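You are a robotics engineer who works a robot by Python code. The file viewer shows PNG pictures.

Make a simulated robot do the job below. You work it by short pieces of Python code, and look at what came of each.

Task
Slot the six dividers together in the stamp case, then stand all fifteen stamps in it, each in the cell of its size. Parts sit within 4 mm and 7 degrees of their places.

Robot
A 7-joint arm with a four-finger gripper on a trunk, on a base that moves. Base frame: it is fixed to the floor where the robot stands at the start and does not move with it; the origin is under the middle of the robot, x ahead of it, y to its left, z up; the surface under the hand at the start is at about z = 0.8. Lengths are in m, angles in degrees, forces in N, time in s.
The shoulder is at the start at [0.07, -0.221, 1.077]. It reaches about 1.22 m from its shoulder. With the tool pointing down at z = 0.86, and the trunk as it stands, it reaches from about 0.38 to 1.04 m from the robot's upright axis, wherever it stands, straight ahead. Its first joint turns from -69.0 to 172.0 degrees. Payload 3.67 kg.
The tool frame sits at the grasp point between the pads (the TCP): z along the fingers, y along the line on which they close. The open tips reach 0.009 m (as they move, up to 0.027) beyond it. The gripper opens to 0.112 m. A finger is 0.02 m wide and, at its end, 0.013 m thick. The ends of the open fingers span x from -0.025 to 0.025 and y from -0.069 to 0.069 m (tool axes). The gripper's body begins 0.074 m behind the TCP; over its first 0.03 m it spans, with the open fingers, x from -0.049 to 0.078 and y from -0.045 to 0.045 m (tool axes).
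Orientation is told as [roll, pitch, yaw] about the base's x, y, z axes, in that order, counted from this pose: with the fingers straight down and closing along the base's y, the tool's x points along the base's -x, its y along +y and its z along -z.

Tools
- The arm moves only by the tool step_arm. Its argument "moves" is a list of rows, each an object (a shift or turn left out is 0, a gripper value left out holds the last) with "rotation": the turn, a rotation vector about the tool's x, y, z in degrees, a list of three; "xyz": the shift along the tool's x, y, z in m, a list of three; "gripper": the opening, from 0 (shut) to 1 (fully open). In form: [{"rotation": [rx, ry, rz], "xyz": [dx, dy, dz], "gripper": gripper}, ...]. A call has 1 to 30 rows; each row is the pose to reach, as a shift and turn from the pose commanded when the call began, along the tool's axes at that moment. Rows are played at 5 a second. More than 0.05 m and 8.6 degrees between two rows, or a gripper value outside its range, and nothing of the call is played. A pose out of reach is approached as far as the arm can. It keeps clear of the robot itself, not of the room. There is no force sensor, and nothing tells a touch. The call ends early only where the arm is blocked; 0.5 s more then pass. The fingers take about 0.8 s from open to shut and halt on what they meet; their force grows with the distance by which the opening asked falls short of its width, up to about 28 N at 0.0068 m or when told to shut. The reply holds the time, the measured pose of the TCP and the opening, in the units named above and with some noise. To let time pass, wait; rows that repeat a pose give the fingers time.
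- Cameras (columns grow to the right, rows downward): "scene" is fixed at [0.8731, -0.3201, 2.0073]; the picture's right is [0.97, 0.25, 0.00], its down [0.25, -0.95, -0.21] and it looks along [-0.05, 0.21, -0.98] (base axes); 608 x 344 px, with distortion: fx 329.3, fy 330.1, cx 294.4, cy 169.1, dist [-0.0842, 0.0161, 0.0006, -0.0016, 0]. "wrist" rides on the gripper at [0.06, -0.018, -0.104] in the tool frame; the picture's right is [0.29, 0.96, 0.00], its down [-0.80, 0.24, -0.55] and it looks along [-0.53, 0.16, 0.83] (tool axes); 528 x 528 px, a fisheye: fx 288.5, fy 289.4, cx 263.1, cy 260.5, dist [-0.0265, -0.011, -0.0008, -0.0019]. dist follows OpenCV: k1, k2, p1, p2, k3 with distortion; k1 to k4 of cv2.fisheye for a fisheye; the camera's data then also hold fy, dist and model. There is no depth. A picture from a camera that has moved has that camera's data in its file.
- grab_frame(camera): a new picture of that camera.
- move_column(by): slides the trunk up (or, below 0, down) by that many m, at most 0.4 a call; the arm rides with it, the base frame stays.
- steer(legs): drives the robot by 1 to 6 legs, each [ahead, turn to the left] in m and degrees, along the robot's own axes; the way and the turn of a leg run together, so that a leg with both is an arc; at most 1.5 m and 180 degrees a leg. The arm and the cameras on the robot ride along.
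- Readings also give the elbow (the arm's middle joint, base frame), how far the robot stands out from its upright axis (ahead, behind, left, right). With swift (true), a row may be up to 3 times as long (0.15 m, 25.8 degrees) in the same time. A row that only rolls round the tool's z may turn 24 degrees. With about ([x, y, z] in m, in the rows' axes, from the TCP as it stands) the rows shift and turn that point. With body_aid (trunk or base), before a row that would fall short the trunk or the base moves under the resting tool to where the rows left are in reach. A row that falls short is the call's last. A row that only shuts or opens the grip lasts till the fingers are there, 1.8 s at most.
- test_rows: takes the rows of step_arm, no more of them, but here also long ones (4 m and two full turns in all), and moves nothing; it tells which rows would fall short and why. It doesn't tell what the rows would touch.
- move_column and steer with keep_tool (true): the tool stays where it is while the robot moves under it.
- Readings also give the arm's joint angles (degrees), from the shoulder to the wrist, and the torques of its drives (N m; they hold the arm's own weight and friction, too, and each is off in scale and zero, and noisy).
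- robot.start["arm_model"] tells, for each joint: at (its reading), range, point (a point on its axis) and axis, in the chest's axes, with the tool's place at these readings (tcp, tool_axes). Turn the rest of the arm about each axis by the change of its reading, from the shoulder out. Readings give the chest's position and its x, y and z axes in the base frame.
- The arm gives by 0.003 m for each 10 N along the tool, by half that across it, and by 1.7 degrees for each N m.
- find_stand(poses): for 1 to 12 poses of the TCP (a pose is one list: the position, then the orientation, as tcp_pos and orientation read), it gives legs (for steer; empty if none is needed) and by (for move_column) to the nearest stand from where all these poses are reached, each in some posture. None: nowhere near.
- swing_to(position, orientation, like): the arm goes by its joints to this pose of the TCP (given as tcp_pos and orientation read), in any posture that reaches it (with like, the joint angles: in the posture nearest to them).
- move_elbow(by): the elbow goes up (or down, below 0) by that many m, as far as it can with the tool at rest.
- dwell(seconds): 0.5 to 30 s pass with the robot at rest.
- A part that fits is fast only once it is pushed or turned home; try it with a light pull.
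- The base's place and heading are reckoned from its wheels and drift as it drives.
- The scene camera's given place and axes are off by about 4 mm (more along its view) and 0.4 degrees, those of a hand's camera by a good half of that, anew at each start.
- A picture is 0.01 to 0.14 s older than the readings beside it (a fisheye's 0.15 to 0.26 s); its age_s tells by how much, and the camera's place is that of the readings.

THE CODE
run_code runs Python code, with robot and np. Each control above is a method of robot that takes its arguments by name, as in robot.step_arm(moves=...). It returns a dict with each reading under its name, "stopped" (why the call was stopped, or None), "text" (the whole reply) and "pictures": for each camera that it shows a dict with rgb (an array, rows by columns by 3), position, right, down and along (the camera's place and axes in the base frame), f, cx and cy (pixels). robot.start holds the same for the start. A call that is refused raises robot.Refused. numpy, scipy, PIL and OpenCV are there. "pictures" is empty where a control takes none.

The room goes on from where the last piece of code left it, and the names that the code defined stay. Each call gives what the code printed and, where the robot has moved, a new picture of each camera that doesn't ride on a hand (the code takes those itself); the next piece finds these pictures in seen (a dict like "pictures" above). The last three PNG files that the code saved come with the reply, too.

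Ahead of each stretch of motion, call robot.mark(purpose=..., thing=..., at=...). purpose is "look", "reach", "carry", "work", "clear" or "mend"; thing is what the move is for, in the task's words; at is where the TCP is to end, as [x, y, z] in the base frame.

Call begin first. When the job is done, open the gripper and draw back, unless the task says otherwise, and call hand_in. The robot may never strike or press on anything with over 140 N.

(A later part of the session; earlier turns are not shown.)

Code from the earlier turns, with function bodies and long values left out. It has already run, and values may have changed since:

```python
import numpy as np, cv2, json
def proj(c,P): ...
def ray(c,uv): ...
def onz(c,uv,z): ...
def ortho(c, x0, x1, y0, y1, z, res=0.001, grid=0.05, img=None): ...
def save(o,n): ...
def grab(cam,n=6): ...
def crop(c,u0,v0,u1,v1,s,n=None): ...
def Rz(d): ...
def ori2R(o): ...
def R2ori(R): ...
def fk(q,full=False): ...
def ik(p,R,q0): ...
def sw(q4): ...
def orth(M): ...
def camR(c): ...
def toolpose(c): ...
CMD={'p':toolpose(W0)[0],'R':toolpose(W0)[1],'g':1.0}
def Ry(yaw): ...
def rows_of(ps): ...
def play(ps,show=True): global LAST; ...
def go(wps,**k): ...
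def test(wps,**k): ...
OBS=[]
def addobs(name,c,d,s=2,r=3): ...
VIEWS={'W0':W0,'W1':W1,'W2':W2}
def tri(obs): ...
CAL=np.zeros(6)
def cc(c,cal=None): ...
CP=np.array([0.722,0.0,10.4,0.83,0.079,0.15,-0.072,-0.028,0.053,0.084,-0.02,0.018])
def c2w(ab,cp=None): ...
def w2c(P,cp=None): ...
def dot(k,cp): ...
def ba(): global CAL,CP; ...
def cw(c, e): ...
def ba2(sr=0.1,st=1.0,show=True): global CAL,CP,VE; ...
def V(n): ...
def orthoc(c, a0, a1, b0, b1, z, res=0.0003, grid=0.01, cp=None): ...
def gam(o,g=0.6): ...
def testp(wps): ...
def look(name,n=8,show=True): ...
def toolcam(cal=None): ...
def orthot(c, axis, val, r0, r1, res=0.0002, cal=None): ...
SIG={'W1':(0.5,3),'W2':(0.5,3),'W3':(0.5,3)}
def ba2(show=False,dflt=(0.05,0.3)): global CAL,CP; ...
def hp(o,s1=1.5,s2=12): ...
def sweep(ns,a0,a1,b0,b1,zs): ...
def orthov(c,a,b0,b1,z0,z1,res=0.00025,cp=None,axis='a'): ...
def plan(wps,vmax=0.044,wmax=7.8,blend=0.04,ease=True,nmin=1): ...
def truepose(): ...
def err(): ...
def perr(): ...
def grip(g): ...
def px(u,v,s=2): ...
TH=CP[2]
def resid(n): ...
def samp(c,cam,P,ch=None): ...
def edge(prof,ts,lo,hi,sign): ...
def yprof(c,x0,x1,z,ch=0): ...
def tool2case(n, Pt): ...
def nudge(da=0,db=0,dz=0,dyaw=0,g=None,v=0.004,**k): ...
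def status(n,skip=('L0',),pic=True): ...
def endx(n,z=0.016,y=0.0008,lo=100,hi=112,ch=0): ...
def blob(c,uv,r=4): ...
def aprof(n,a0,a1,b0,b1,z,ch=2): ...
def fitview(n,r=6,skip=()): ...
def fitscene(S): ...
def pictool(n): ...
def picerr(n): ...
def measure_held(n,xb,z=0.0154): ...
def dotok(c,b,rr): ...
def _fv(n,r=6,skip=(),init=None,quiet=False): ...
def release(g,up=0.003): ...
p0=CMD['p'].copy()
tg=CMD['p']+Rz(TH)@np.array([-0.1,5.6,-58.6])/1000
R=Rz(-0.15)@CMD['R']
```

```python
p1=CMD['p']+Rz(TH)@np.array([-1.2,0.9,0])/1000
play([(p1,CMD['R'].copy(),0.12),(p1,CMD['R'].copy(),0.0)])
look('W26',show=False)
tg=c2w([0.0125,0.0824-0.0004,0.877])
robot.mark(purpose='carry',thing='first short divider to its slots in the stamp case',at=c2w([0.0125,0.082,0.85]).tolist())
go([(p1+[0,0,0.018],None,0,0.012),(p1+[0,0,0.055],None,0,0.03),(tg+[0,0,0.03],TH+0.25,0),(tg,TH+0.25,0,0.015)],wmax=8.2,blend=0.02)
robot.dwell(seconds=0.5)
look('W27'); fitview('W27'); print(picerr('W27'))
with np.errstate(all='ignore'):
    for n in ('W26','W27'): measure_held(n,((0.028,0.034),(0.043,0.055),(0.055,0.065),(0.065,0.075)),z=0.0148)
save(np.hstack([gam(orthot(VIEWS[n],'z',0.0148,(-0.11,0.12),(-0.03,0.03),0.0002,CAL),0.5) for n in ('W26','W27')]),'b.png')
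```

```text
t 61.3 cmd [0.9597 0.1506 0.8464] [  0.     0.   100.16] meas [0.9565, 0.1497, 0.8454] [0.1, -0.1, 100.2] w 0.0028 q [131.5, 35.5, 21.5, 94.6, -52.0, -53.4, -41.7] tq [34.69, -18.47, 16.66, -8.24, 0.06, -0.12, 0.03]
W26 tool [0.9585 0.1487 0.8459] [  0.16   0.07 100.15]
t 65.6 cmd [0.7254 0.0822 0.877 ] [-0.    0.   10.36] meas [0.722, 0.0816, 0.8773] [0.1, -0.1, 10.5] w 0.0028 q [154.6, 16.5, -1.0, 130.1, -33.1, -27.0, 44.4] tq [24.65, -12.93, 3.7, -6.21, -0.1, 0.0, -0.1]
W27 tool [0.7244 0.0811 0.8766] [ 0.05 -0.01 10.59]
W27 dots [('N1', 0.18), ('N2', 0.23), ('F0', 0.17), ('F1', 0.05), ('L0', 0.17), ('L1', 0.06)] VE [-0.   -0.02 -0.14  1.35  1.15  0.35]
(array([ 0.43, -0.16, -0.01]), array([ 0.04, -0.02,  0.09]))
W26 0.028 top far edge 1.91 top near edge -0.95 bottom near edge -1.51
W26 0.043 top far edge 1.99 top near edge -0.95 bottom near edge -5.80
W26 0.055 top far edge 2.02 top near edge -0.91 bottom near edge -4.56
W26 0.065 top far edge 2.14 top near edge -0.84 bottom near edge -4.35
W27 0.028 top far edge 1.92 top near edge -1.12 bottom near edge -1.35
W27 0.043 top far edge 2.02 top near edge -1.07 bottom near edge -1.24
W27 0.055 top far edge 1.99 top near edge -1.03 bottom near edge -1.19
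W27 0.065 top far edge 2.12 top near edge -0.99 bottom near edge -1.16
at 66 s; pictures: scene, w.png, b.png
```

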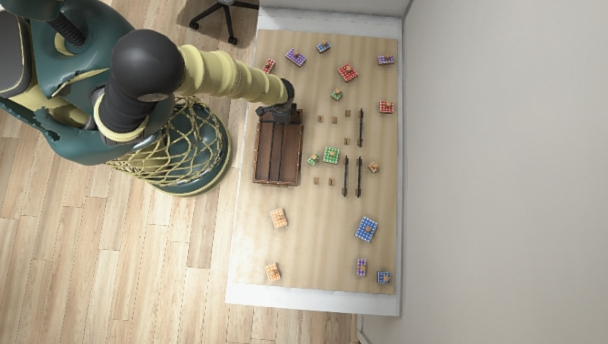

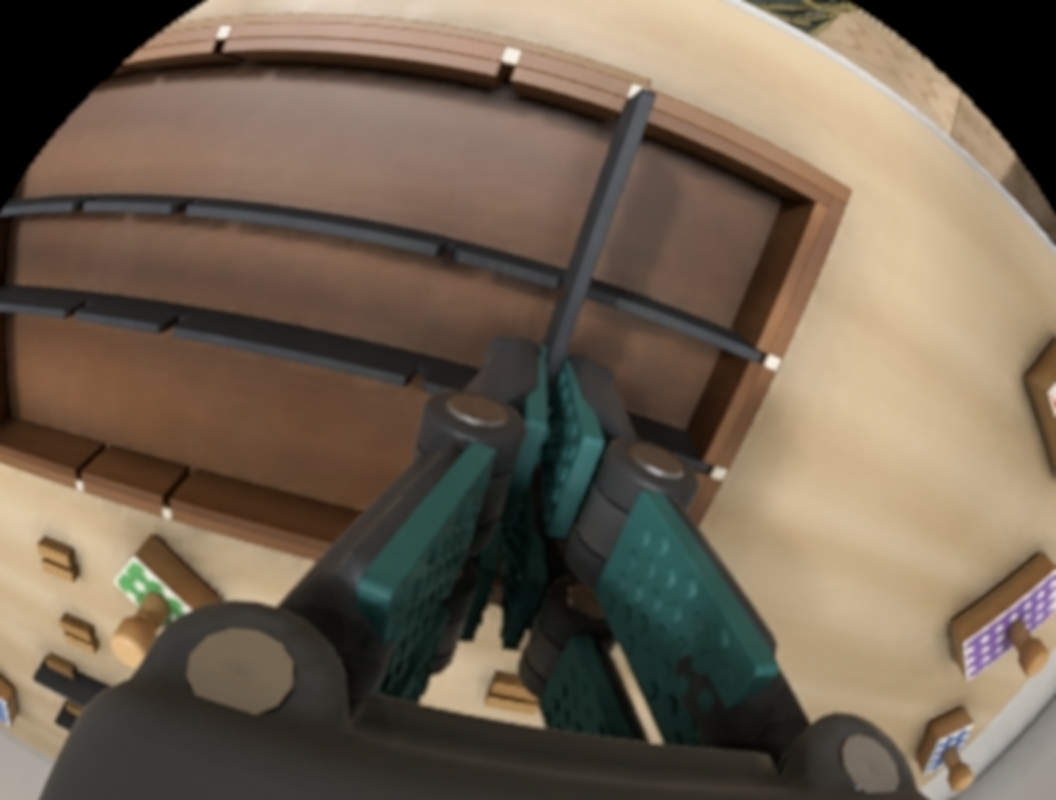

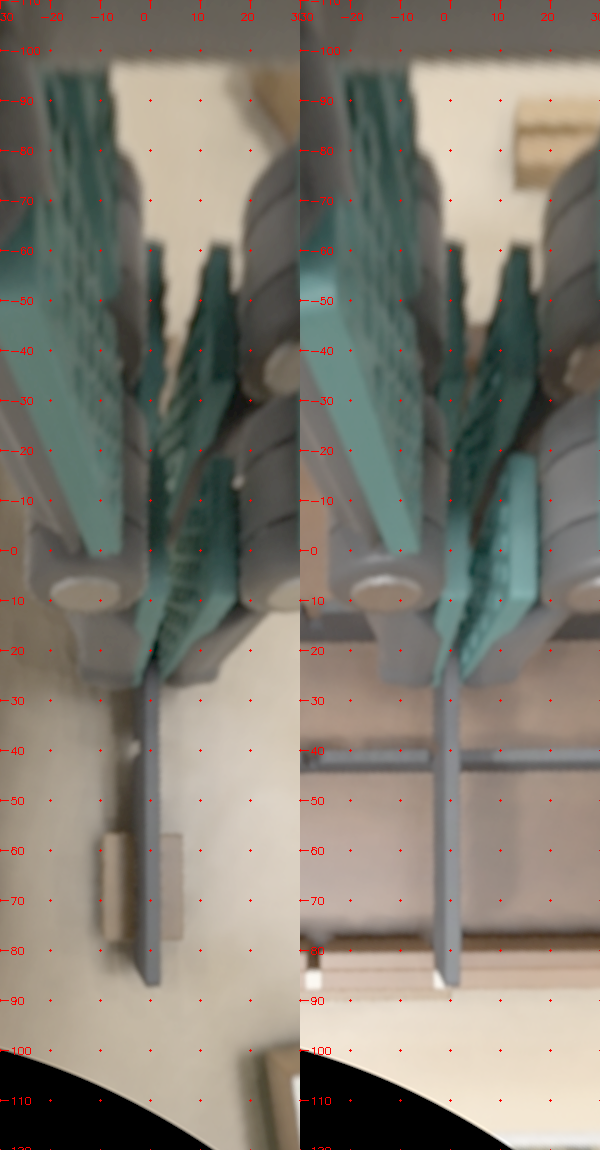

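```python
HELD=np.array([[0.0871,0.0006,0.0348],[0,0.0002,0.0348],[-0.0625,-0.0001,0.0348]])
print((tool2case('W27',HELD)*1000).round(2),CP[6:10]*1000)
save(gam(orthoc(V('W27'),-0.04,0.03,-0.09,0.15,0.8356,0.0002),0.5),'a.png')
save(np.vstack([gam(orthov(V('W24'),a,-0.09,0.16,0.81,0.845,0.0002),0.5) for a in (0.014,-0.0229)]),'b.png')
```

```text
[[-74.16  81.83 842.15]
 [ 12.94  82.07 842.19]
 [ 75.44  82.23 842.21]] [-70.51064146 -27.47111702  51.45485271  82.39286074]
at 66 s; pictures: a.png, b.png
```

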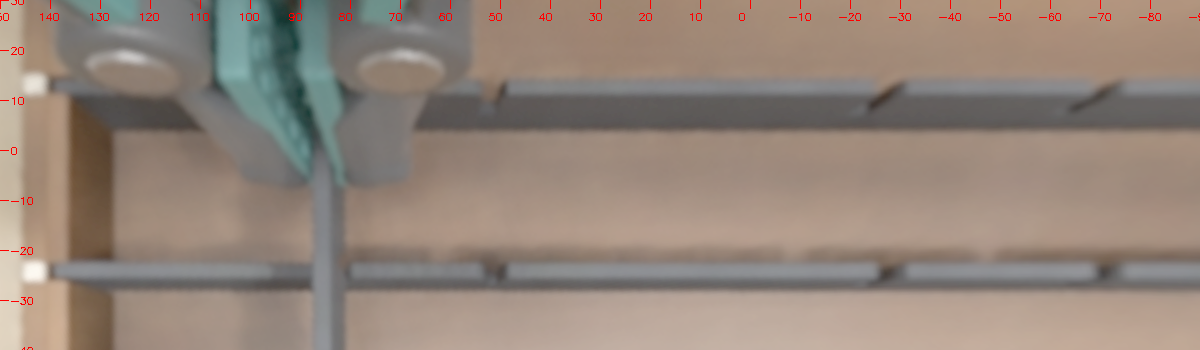

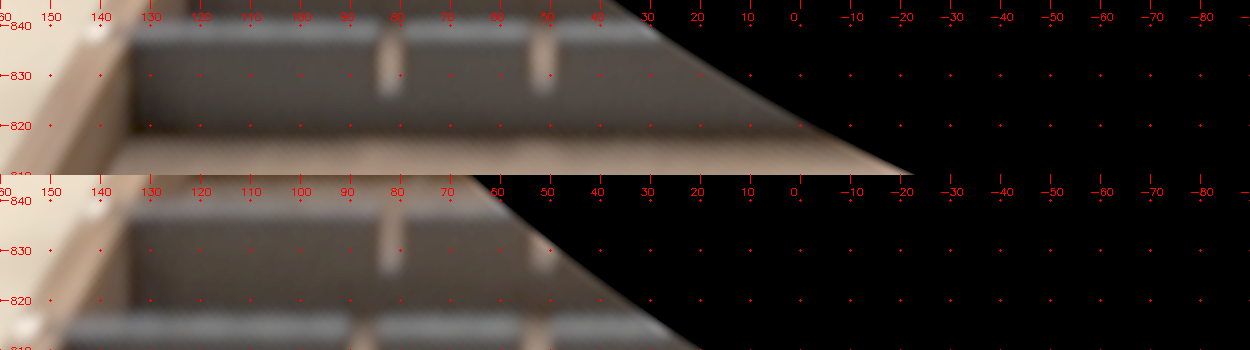

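```python
def enter(da,db,dyaw,d1,d2):
    p=CMD['p']+Rz(CP[2])@np.array([da,db,-d1])/1000; R=Rz(dyaw)@CMD['R']
    return go([(p,R,None,0.002),(p-[0,0,d2/1000],R,None,0.0025)],blend=0.0005)
enter(-0.6,0.32,-0.15,3.5,5.5)
robot.dwell(seconds=0.5)
status('W28',skip=('N3',))
save(np.hstack([gam(orthot(VIEWS[n],'z',0.0148,(0.0,0.1),(-0.015,0.015),0.0001,CAL),0.5) for n in ('W27','W28')]),'b.png')
```

```text
t 67.5 cmd [0.7247 0.0824 0.868 ] [-0.    0.   10.21] meas [0.7216, 0.0832, 0.8718] [0.1, -0.7, 10.2] w 0.0028 q [153.9, 15.7, -1.4, 130.5, -33.2, -25.2, 45.1] tq [21.71, -12.07, 2.44, -5.56, 0.25, -0.36, 0.03]
W28 tool [0.7222 0.0816 0.8704] [ 0.11 -0.7  10.02]
W28 dots [('N1', 0.3), ('N2', 0.29), ('F0', 0.1), ('F1', 0.14), ('L0', 0.29), ('L1', 0.02)] VE [ 0.    0.14 -0.04  2.78  0.5   0.34]
[[-74.92  82.73 834.92]
 [ 12.18  82.25 835.78]
 [ 74.68  81.89 836.39]]
at 68 s; pictures: scene, a.png, b.png
```

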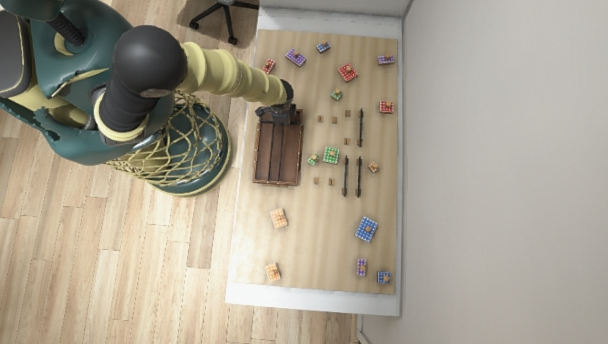

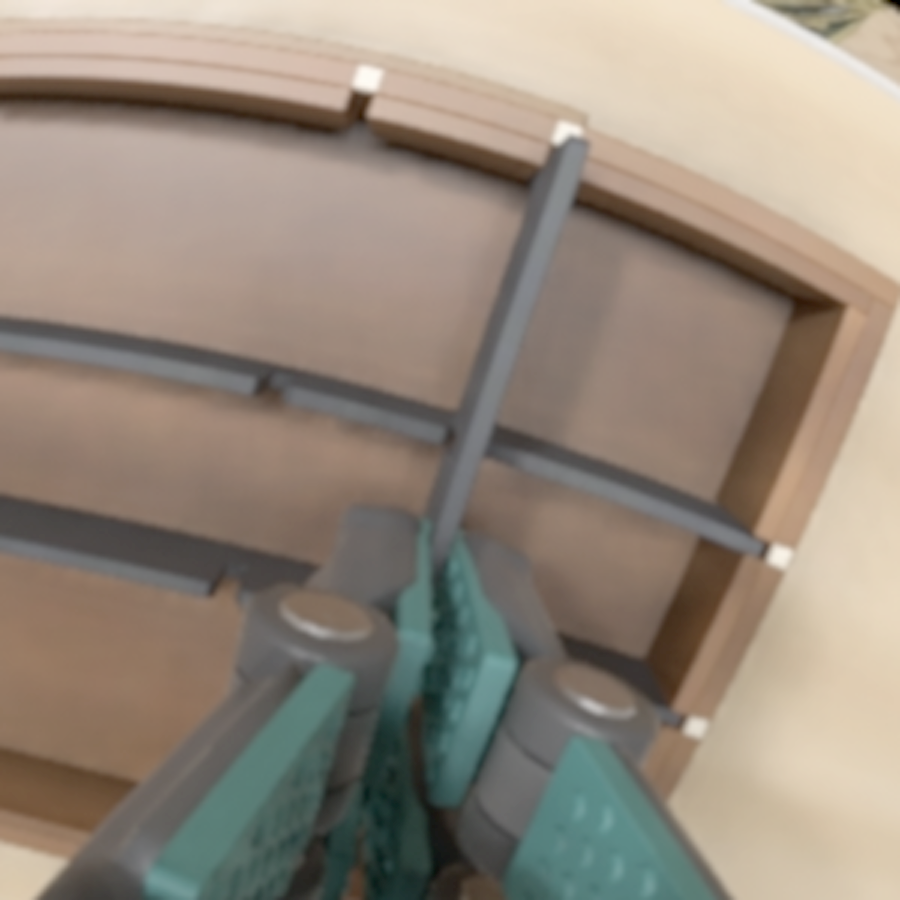

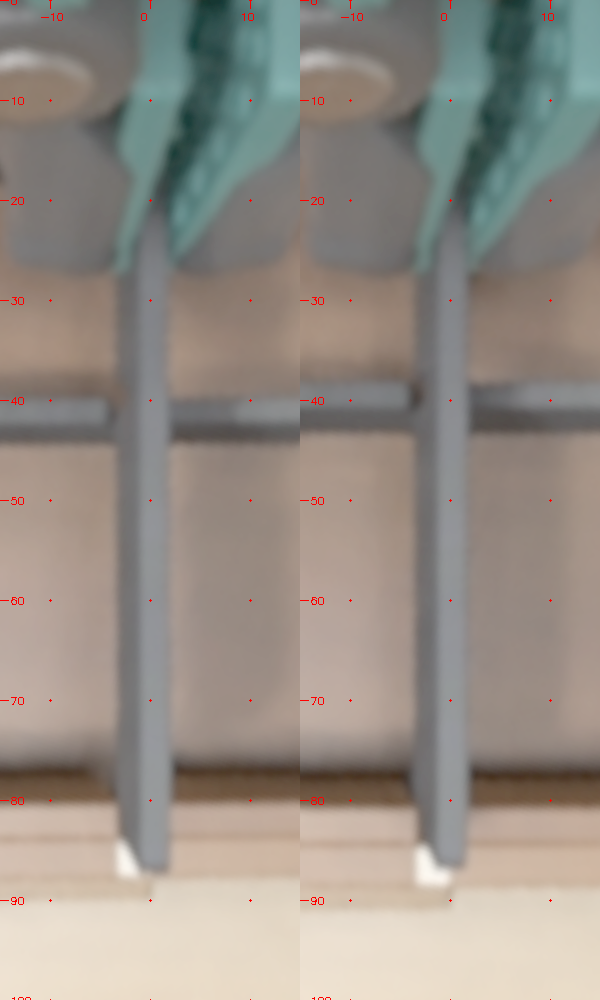

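```python
robot.mark(purpose='work',thing='first short divider: slide it home in its slots',at=(CMD['p']-[0,0,0.018]).tolist())
nudge(0,0.35,1.0,0.35,nmin=2)
robot.dwell(seconds=0.5)
status('W29',skip=('N3',))
save(np.hstack([gam(orthot(VIEWS[n],'z',0.0148,(0.0,0.1),(-0.015,0.015),0.0001,CAL),0.5) for n in ('W27','W28','W29')]),'b.png')
```

```text
t 68.7 cmd [0.7246 0.0828 0.869 ] [-0.    0.   10.56] meas [0.7222, 0.083, 0.8691] [0.0, -0.1, 10.4] w 0.0028 q [153.6, 16.0, -1.2, 130.2, -33.1, -25.9, 44.6] tq [24.58, -13.02, 5.09, -6.93, 0.09, -0.03, 0.06]
W29 tool [0.7228 0.0817 0.8687] [-0.01 -0.13 10.38]
W29 dots [('N2', 0.23), ('F0', 0.05), ('F1', 0.17), ('L0', 0.17), ('L1', 0.04)] VE [-0.07  0.13 -0.12  2.27  1.28  0.57]
[[-74.95  82.87 834.36]
 [ 12.15  82.83 834.35]
 [ 74.65  82.78 834.34]]
at 69 s; pictures: scene, a.png, b.png
```

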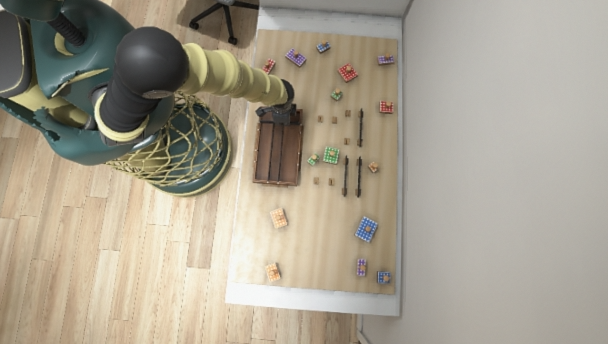

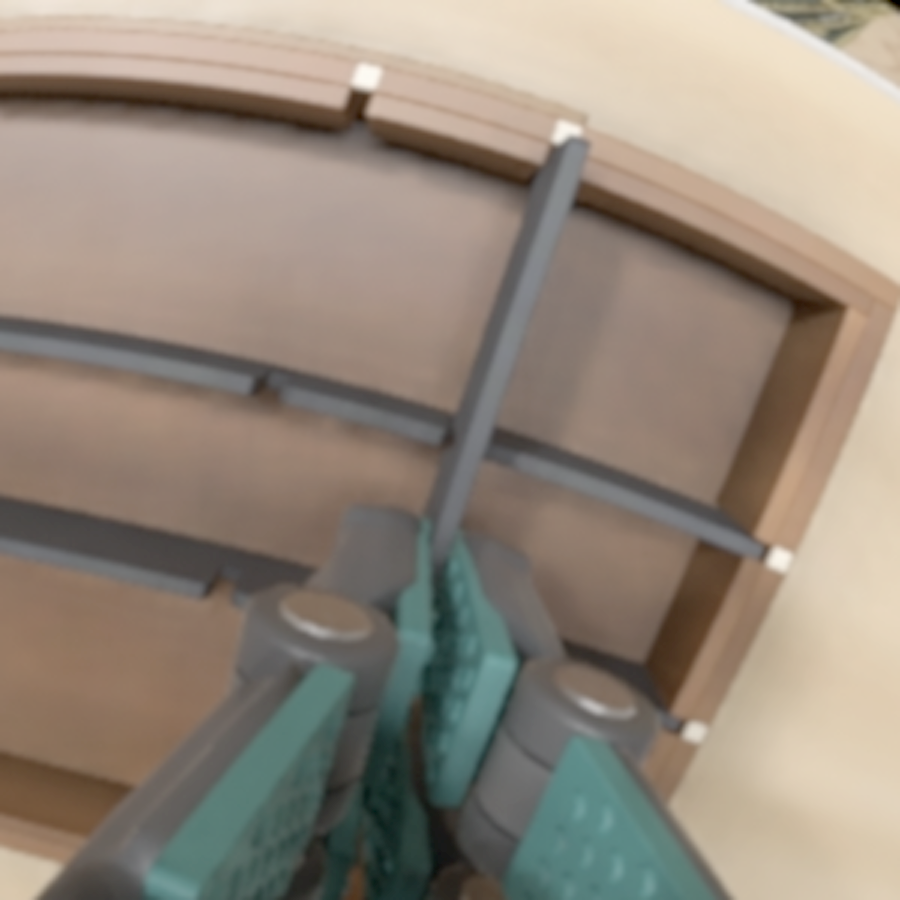

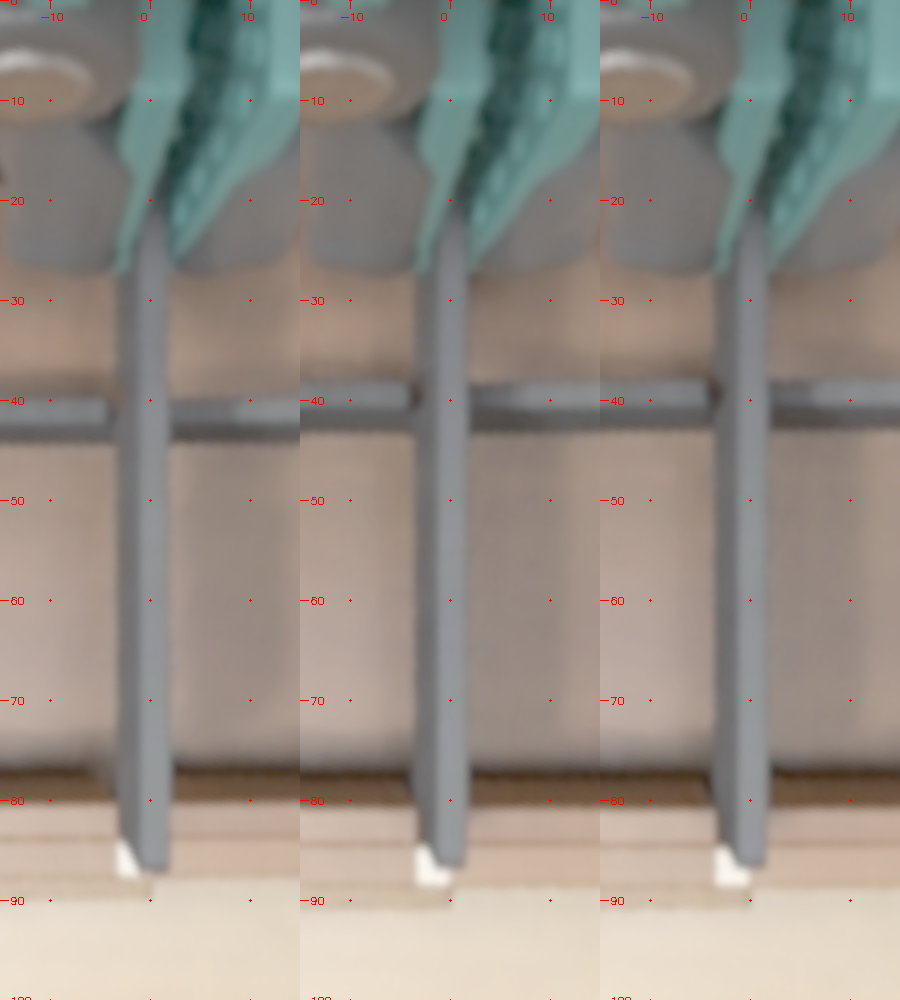

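```python
nudge(0.2,-0.3,-21.0,0,v=0.005)
status('W30',skip=('N3',))
save(np.hstack([gam(orthot(VIEWS[n],'z',0.0148,(0.0,0.1),(-0.015,0.015),0.0001,CAL),0.5) for n in ('W27','W29','W30')]),'b.png')
```

```text
t 70.9 cmd [0.7249 0.0825 0.848 ] [-0.    0.   10.56] meas [0.723, 0.0825, 0.8509] [0.0, 0.2, 10.6] w 0.0028 q [151.3, 15.6, -1.4, 129.9, -33.2, -24.0, 44.6] tq [21.54, -12.04, 2.95, -3.23, -0.13, -0.14, -0.05]
W30 tool [0.7233 0.0814 0.8496] [ 0.01  0.27 10.48]
W30 dots [('N2', 0.39), ('F0', 0.0), ('F1', 0.19), ('F3', 0.73), ('L0', 0.11), ('L1', 0.03)] VE [-0.14  0.11 -0.08  2.52  1.64  1.58]
[[-74.42  82.43 816.85]
 [ 12.68  82.6  816.23]
 [ 75.17  82.7  815.79]]
at 71 s; pictures: scene, a.png, b.png
```

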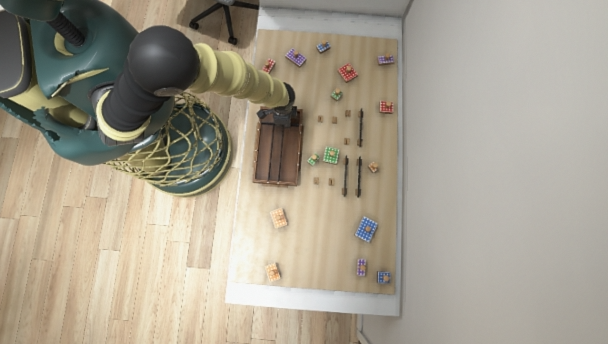

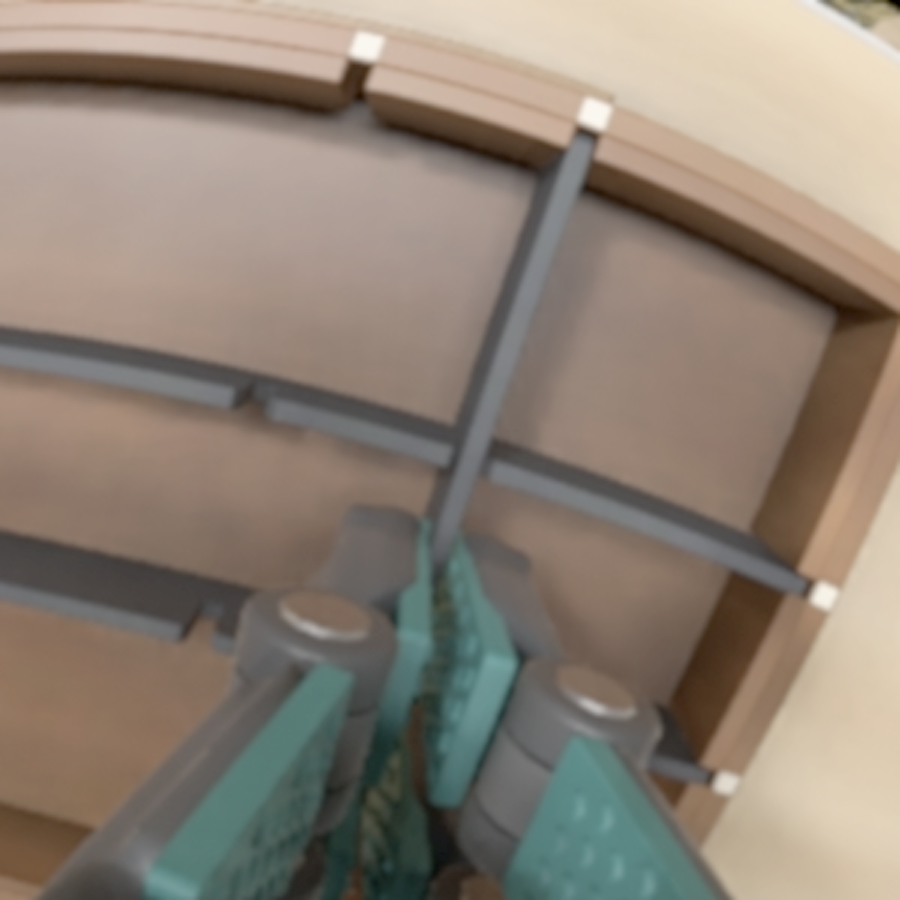

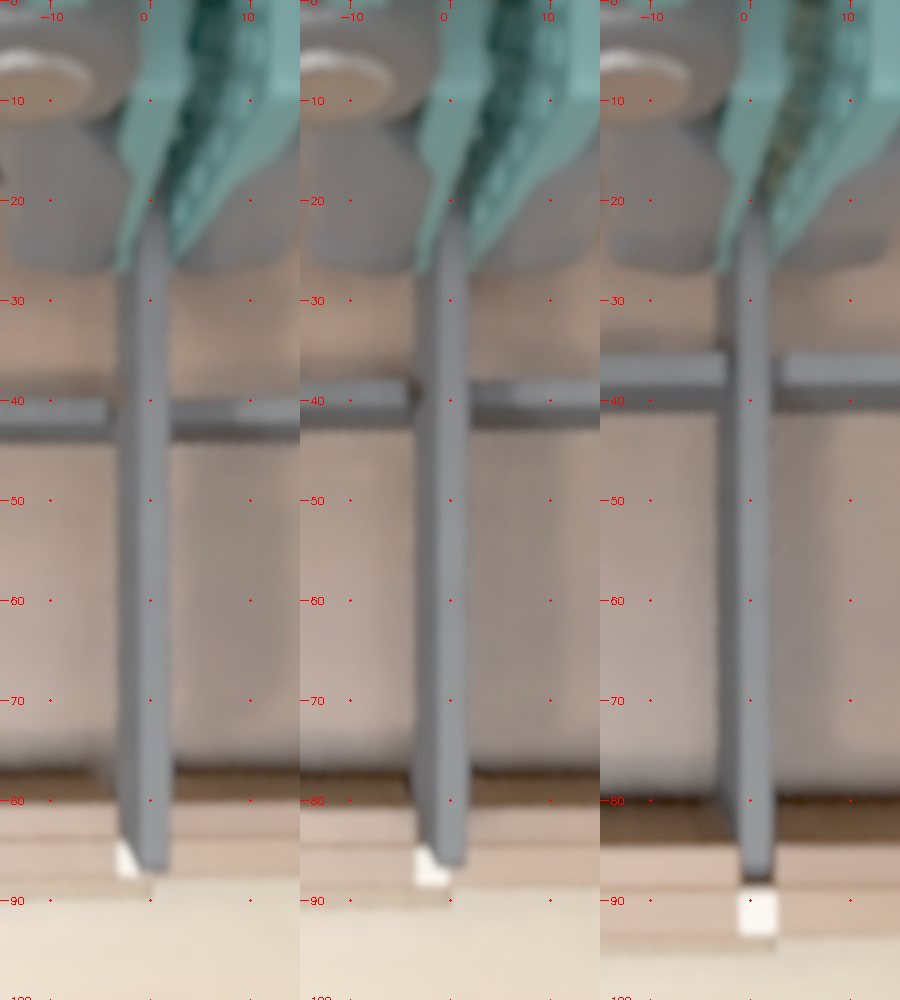

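```python
p=CMD['p'].copy(); R=CMD['R'].copy()
play([(p+[0,0,d/1000],R,0.0) for d in (-1.5,-3,-3,0,3,5)])
robot.dwell(seconds=0.5)
status('W31',skip=('N3',))
save(np.hstack([gam(orthot(VIEWS[n],'z',0.0148,(0.0,0.1),(-0.015,0.015),0.0001,CAL),0.5) for n in ('W30','W31')]),'b.png')
```

```text
t 72.4 cmd [0.7249 0.0825 0.853 ] [-0.    0.   10.56] meas [0.7213, 0.0837, 0.853] [0.1, -0.3, 10.3] w 0.0028 q [151.7, 15.1, -1.6, 130.3, -33.1, -23.5, 44.8] tq [25.96, -12.94, 3.58, -5.4, -0.03, -0.06, -0.06]
W31 tool [0.7226 0.0815 0.8522] [ 0.07 -0.11 10.5 ]
W31 dots [('N2', 0.24), ('F0', 0.03), ('F1', 0.12), ('L0', 0.35), ('L1', 0.03)] VE [-0.08  0.06 -0.21  1.92  1.47  0.71]
[[-75.36  82.78 818.  ]
 [ 11.74  82.78 818.05]
 [ 74.24  82.77 818.08]]
at 73 s; pictures: scene, a.png, b.png
```

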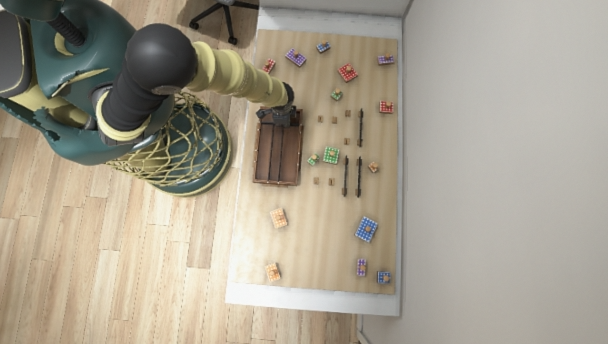

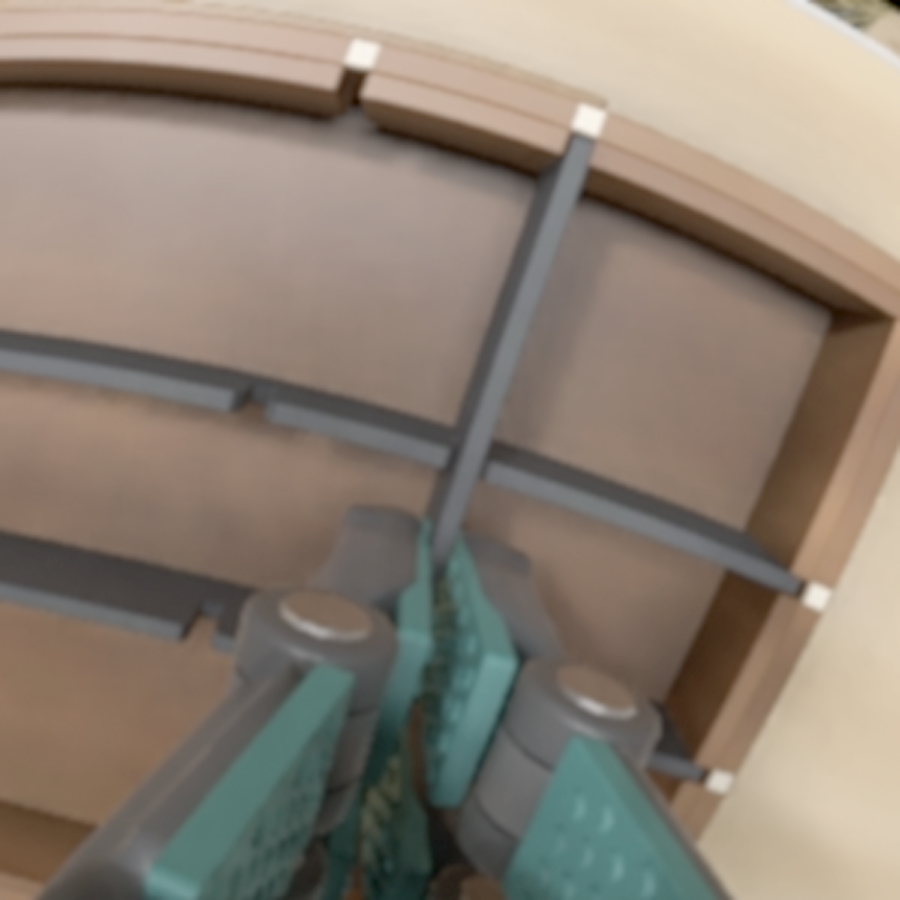

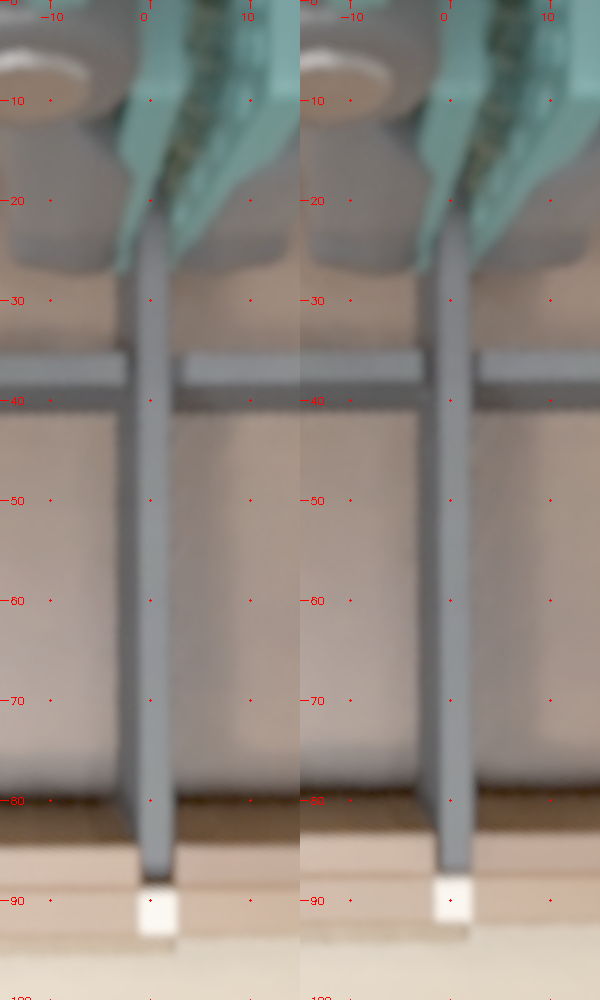

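```python
p=CMD['p'].copy(); R=CMD['R'].copy(); sh=Rz(TH)@np.array([0.5,-0.2,0])/1000
play([(p+sh+[0,0,d/1000],R,0.0) for d in (-2.5,-5)],show=False)
robot.mark(purpose='clear',thing='first short divider',at=(CMD['p']+[0,0,0.06]).tolist())
release(0.1,0.003)
p0=CMD['p'].copy(); tg=c2w([0.3043+0.0017-0.0004,0.0821+0.0005,0.8464])
robot.mark(purpose='reach',thing='second short divider',at=tg.tolist())
go([(p0+[0,0,0.055],None,0.15,0.03),(tg+[0,0,0.06],TH-90+0.25,0.22),(tg,TH-90+0.25,0.2,0.02)],blend=0.02,wmax=8.2)
look('W32'); perr()
save(np.hstack([gam(orthot(VIEWS[n],'z',0.0148,(-0.11,0.12),(-0.03,0.03),0.0002,CAL),0.5) for n in ('W25','W32')]),'b.png')
```

```text
t 78.3 cmd [1.0139 0.1338 0.8464] [  0.     0.   -79.64] meas [1.0098, 0.1342, 0.8462] [0.1, 0.1, -79.6] w 0.0226 q [131.5, 9.0, -11.1, 87.0, 3.6, -43.9, 96.0] tq [40.01, -10.6, -2.23, -11.16, 0.04, -0.05, 0.04]
W32 tool [1.0124 0.1342 0.8456] [  0.02   0.08 -79.66]
true-cmd (case axes) mm [-1.4   0.57 -0.78] deg [ 0.08 -0.02 -0.02]
at 78 s; pictures: scene, w.png, b.png
```

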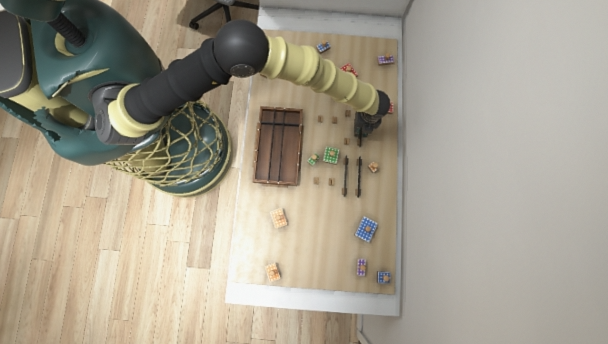

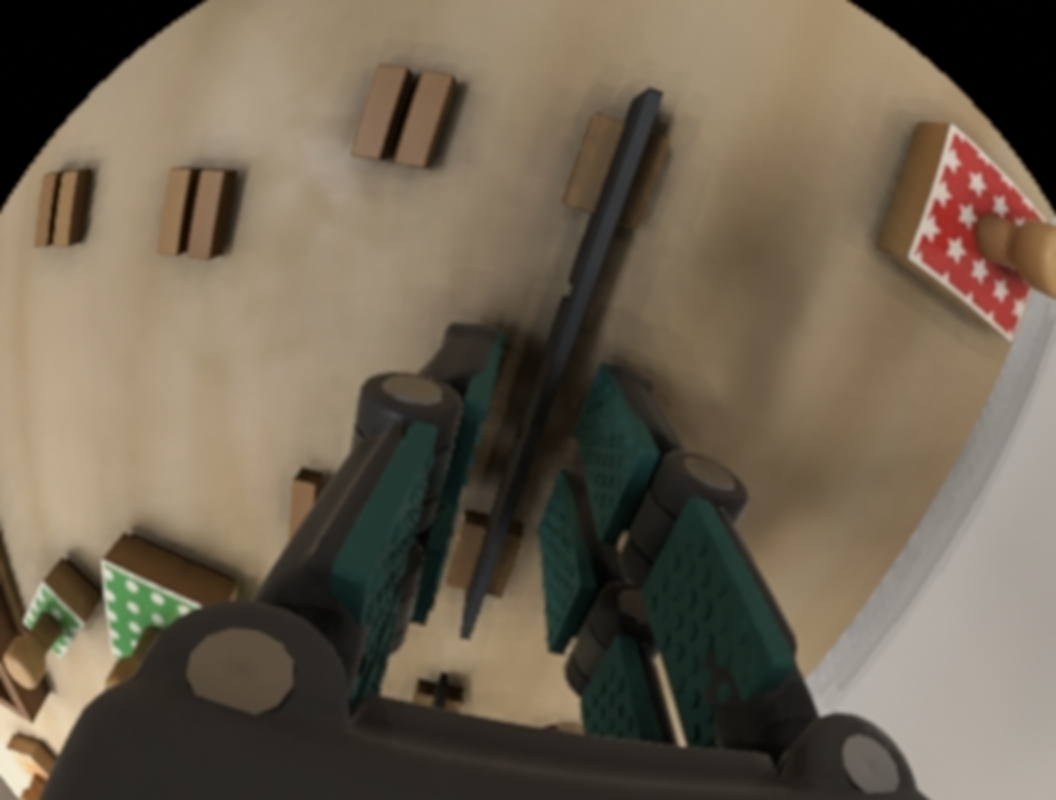

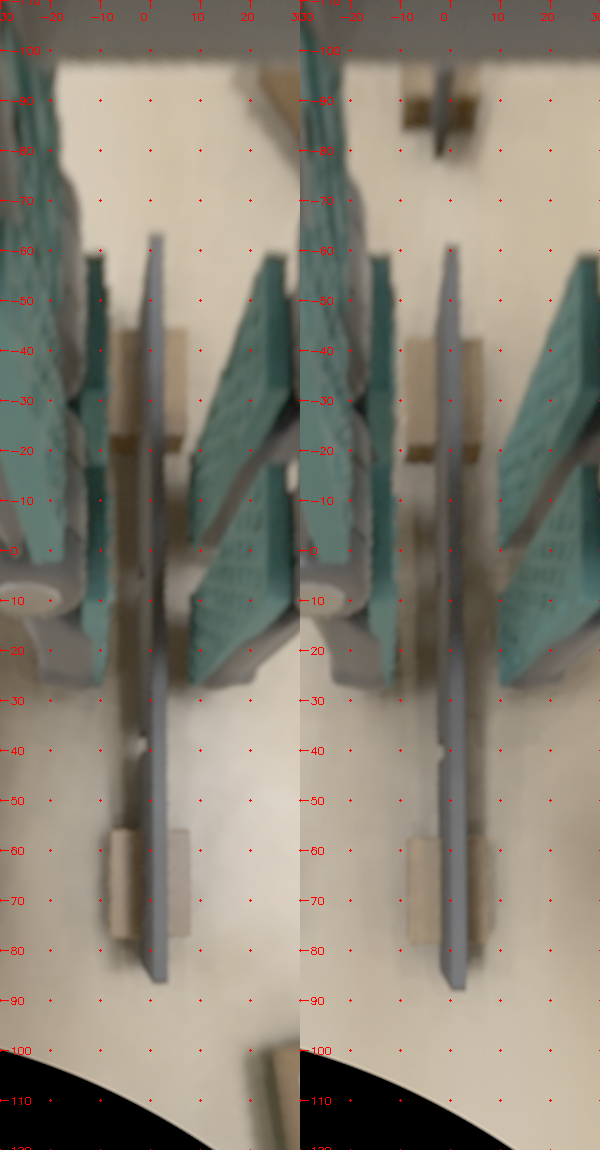

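```python
def take_short(da,db,dyaw,bslot,name,what):
    global p1
    p1=CMD['p']+Rz(TH)@np.array([da,db,0])/1000; R=Rz(dyaw)@CMD['R']
    play([(p1,R,0.12),(p1,R,0.0)],show=False)
    tg=c2w([0.0122,bslot-0.0001,0.8745])
    robot.mark(purpose='carry',thing=what+' to its slots in the stamp case',at=c2w([0.0125,bslot,0.851]).tolist())
    go([(p1+[0,0,0.018],None,0,0.012),(p1+[0,0,0.055],None,0,0.03),(tg+[0,0,0.03],10.32,0),(tg,10.32,0,0.012)],wmax=8.2,blend=0.02)
    robot.dwell(seconds=0.5)
    look(name)
    with np.errstate(all='ignore'): measure_held(name,((0.028,0.034),(0.045,0.055),(0.055,0.065),(0.065,0.075)),z=0.0148)
    save(np.hstack([gam(orthot(VIEWS[n],'z',0.0148,(0.0,0.1),(-0.015,0.015),0.0001,CAL),0.5) for n in ('W27',name)]),'b.png')
take_short(0.6,0.8,-0.3,CP[8],'W33','second short divider')
fitview('W33',skip=('N2',)); print(picerr('W33')); print((tool2case('W33',HELD)*1000).round(2),CP[8]*1000)
```

```text
t 83.1 cmd [0.7304 0.052  0.8745] [-0.    0.   10.32] meas [0.7272, 0.053, 0.8758] [-0.1, 0.1, 10.1] w 0.0032 q [155.7, 18.3, -4.2, 131.0, -34.8, -27.1, 43.0] tq [22.7, -15.82, 4.29, -6.31, -0.04, -0.01, 0.02]
W33 tool [0.7278 0.0501 0.8739] [-0.24  0.16 10.06]
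W33 0.028 top far edge 2.24 top near edge -1.12 bottom near edge -1.47
W33 0.045 top far edge 2.10 top near edge -1.06 bottom near edge -1.30
W33 0.055 top far edge 2.11 top near edge -1.03 bottom near edge -1.26
W33 0.065 top far edge 2.27 top near edge -0.98 bottom near edge -1.24
W33 dots [('N1', 0.44), ('N3', 0.22), ('F0', 0.04), ('F1', 0.14), ('L0', 0.15), ('L1', 0.07)] VE [ 0.04  0.   -0.03  2.    0.54  0.83]
(array([-0.79, -1.14,  0.2 ]), array([-0.2 ,  0.16, -0.28]))
[[-75.78  50.68 840.14]
 [ 11.32  50.29 839.9 ]
 [ 73.82  50.   839.73]] 51.454852709130975
at 84 s; pictures: scene, w.png, b.png
```

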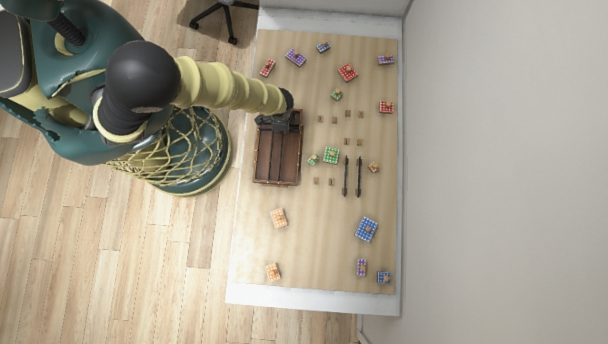

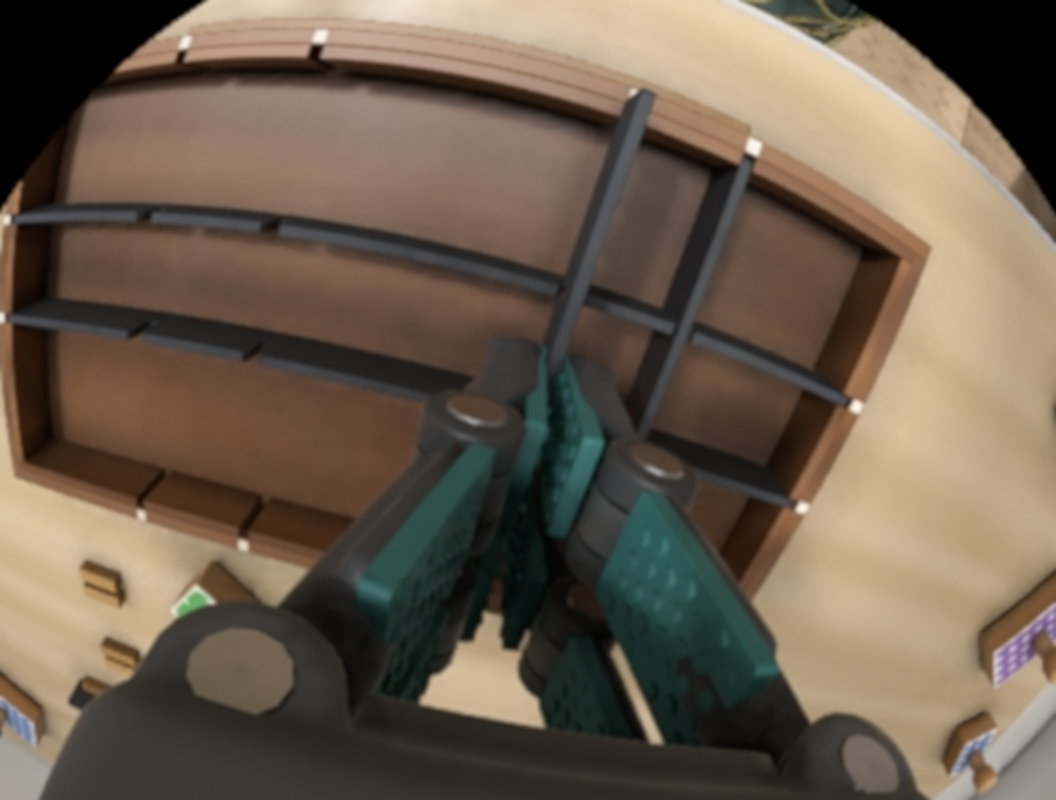

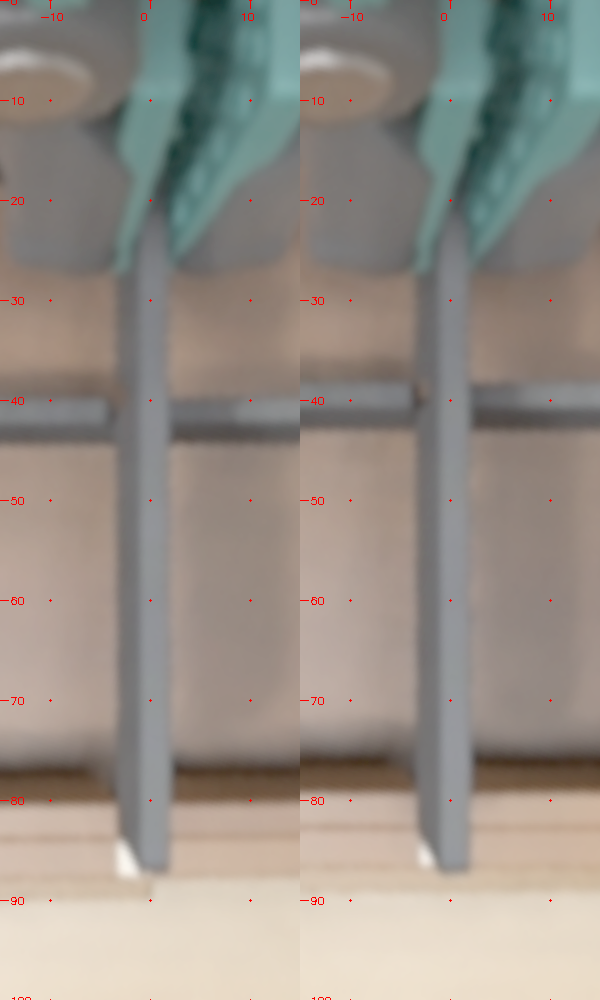

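```python
def addview(n,skip=(),sig=(0.12,1.2)):
    global OBS
    OBS=[o for o in OBS if o[0]!=n]
    _fv(n,6,skip,quiet=True); ob=_fv(n,6,skip,init=VE[n],quiet=True)
    OBS+= [(n,k,b) for k,b in ob]; SIG[n]=sig
for n,sk in (('W15',()),('W16',()),('W9',('L0',)),('W12',('N1',)),('W20',('R1','N3','F2')),('W22',('R1','N3','F2')),('W27',('N3',)),('W29',('N3',)),('W33',('N2',))): addview(n,sk)
for n in ('W0','W4','W5','W7'): SIG[n]=(0.12,1.0)
CPold=CP.copy(); CALold=CAL.copy()
ba2()
for n in ('W27','W29','W33','W15'): resid(n)
print((tool2case('W33',HELD)*1000).round(2),CP[8]*1000)
```

```text
CP [ 0.7264 -0.0009 10.0802  0.8373  0.0784  0.1423 -0.0705 -0.0275  0.0514  0.0824 -0.0245  0.0125] 
CAL [-0.07 -0.05  0.26  0.99  1.33  0.89] rms px 0.06
W0 [-0.01  0.04  0.03 -0.51  0.31 -0.16]
W1 [-0.07  0.37  0.09 -0.28 -0.78  0.58]
W12 [ 0.06 -0.03 -0.01 -0.89  0.29 -0.76]
W15 [ 0.09 -0.04 -0.01  0.73 -2.13  0.2 ]
W16 [-0.1  -0.09  0.14  0.26  1.03 -0.46]
W2 [-0.14 -0.19 -1.04 -0.82 -4.1  -0.27]
W20 [0.1  0.13 0.03 0.8  0.98 0.51]
W22 [-0.    0.07 -0.05  2.07  0.47  0.2 ]
W27 [-0.04 -0.03 -0.11 -0.16  0.97  0.17]
W29 [-0.09  0.06 -0.1   0.61  1.05  0.32]
W3 [-0.08 -0.06  0.   -2.07 -1.48  0.36]
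W33 [-0.03  0.03 -0.01  0.59  0.46  0.73]
W4 [-0.05  0.01 -0.   -1.1  -0.66  0.08]
W5 [ 0.02 -0.04 -0.02 -0.12 -0.53  0.08]
W7 [-0.08  0.12  0.07 -0.78  0.47 -0.76]
W9 [-0.04 -0.01  0.03  0.13 -1.52  0.09]
[('N1', [0.05, -0.03]), ('N2', [-0.01, -0.08]), ('F0', [0.05, 0.11]), ('F1', [-0.02, -0.04]), ('L0', [-0.03, 0.08]), ('L1', [-0.03, -0.04])]
[('N2', [0.02, -0.09]), ('F0', [-0.05, -0.03]), ('F1', [0.1, 0.06]), ('L0', [-0.07, 0.09]), ('L1', [-0.0, -0.05])]
[('N1', [-0.0, -0.2]), ('N3', [-0.09, -0.02]), ('F0', [0.07, 0.02]), ('F1', [0.1, 0.06]), ('L0', [-0.08, 0.05]), ('L1', [-0.0, 0.07])]
[('N2', [0.12, 0.07]), ('N3', [-0.06, -0.04]), ('F0', [-0.1, -0.04]), ('F3', [0.11, 0.01]), ('L0', [-0.08, -0.03]), ('L1', [0.01, 0.03])]
[[-76.29  50.71 840.04]
 [ 10.81  50.26 839.74]
 [ 73.31  49.93 839.53]] 51.44125968436795
at 84 s; pictures: none, as the robot has not moved
```

```python
to,tn=toolcam(CALold),toolcam(CAL)
HELD=((HELD-to['position'])@camR(to))@camR(tn).T+tn['position']; print(HELD*1000)
def offs(n,bslot):
    H=tool2case(n,HELD)*1000; print(H.round(2))
    da=-(H[0,0]+H[2,0])/2; db=bslot*1000-H[1,1]; dy=-np.degrees((H[2,1]-H[0,1])/(H[2,0]-H[0,0])); print('da %.2f db %.2f dyaw %.2f bottom %.1f'%(da,db,dy,H[1,2])); return da,db,dy,H[1,2]
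offs('W27',CP[9]); offs('W29',CP[9]); o=offs('W33',CP[8])
```

```text
[[ 86.59147854   0.52484616  34.76321816]
 [ -0.50867205   0.16202776  34.80937031]
 [-63.00878564  -0.11129198  34.84249888]]
[[-74.12  81.75 841.99]
 [ 12.98  82.   841.99]
 [ 75.48  82.16 841.99]]
da -0.68 db 0.37 dyaw -0.15 bottom 842.0
[[-74.94  82.82 834.11]
 [ 12.16  82.76 834.14]
 [ 74.66  82.71 834.17]]
da 0.14 db -0.39 dyaw 0.04 bottom 834.1
[[-75.78  50.63 840.08]
 [ 11.32  50.23 839.73]
 [ 73.82  49.92 839.49]]
da 0.98 db 1.22 dyaw 0.27 bottom 839.7
at 84 s; pictures: none, as the robot has not moved
```

```python
nudge(0.98,1.22,-1.6,0.27,nmin=2)
robot.dwell(seconds=0.5)
look('W34',show=False); fitview('W34',skip=('N2',)); o=offs('W34',CP[8])
```

```text
t 84.2 cmd [0.7311 0.0533 0.8729] [-0.    0.   10.59] meas [0.727, 0.0531, 0.8734] [-0.2, 0.2, 10.7] w 0.0032 q [155.5, 18.4, -4.0, 130.8, -34.9, -27.1, 42.7] tq [23.62, -15.62, 4.47, -6.3, 0.28, -0.27, -0.04]
W34 tool [0.7293 0.0509 0.8732] [-0.26  0.2  10.58]
W34 dots [('N1', 0.15), ('N3', 0.06), ('F0', 0.06), ('F1', 0.22), ('L0', 0.03), ('L1', 0.13)] VE [ 0.02  0.01 -0.02  0.1   1.03 -0.  ]
[[-74.51  51.09 838.75]
 [ 12.59  51.45 838.4 ]
 [ 75.09  51.7  838.14]]
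da -0.29 db -0.01 dyaw -0.23 bottom 838.4
at 85 s; pictures: scene
```

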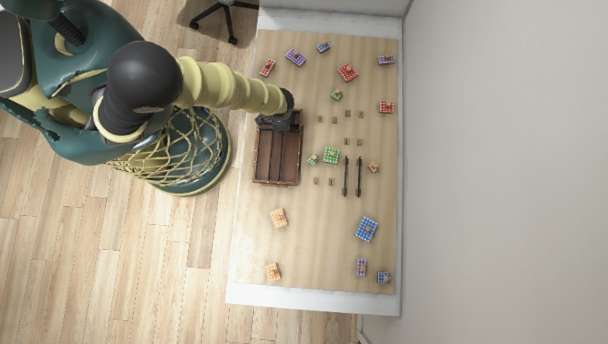

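```python
robot.mark(purpose='work',thing='second short divider: slide it home in its slots',at=(CMD['p']-[0,0,0.022]).tolist())
nudge(-0.1,0.1,-5,-0.08,v=0.002)
look('W35',show=False); fitview('W35',skip=('N2',)); o=offs('W35',CP[8])
```

```text
t 86.0 cmd [0.731  0.0534 0.8679] [-0.    0.   10.51] meas [0.7272, 0.0533, 0.8702] [-0.2, -0.6, 10.5] w 0.0032 q [155.2, 17.8, -4.3, 131.1, -35.2, -25.7, 43.1] tq [21.34, -13.86, 3.33, -5.04, 0.33, -0.53, 0.02]
W35 tool [0.7295 0.0529 0.8696] [-0.19 -0.52 10.56]
W35 dots [('N1', 0.19), ('N3', 0.07), ('F0', 0.02), ('F1', 0.13), ('L0', 0.11), ('L1', 0.06)] VE [-0.02  0.01 -0.   -0.26 -0.24  1.16]
[[-74.16  51.86 835.2 ]
 [ 12.93  52.23 835.92]
 [ 75.43  52.48 836.43]]
da -0.63 db -0.79 dyaw -0.24 bottom 835.9
at 86 s; pictures: scene
```

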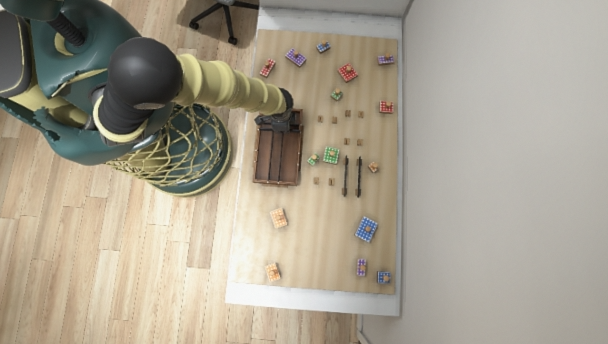

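```python
nudge(-0.3,-0.75,0.8,-0.15,nmin=2)
look('W36',show=False); fitview('W36',skip=('N2',)); o=offs('W36',CP[8])
```

```text
t 86.6 cmd [0.7309 0.0526 0.8687] [-0.    0.   10.36] meas [0.727, 0.0531, 0.8703] [-0.3, -0.4, 10.7] w 0.0032 q [155.2, 17.9, -4.2, 131.1, -35.1, -26.0, 43.0] tq [22.28, -14.99, 3.55, -5.57, 0.27, -0.43, -0.02]
W36 tool [0.7291 0.0527 0.8707] [-0.11 -0.4  10.57]
W36 dots [('N1', 0.13), ('N3', 0.07), ('F0', 0.06), ('F1', 0.19), ('L0', 0.1), ('L1', 0.1)] VE [-0.09 -0.08 -0.02 -0.16  0.06 -0.17]
[[-74.26  51.85 835.09]
 [ 12.84  52.2  835.74]
 [ 75.34  52.44 836.21]]
da -0.54 db -0.76 dyaw -0.23 bottom 835.7
at 87 s; pictures: scene
```

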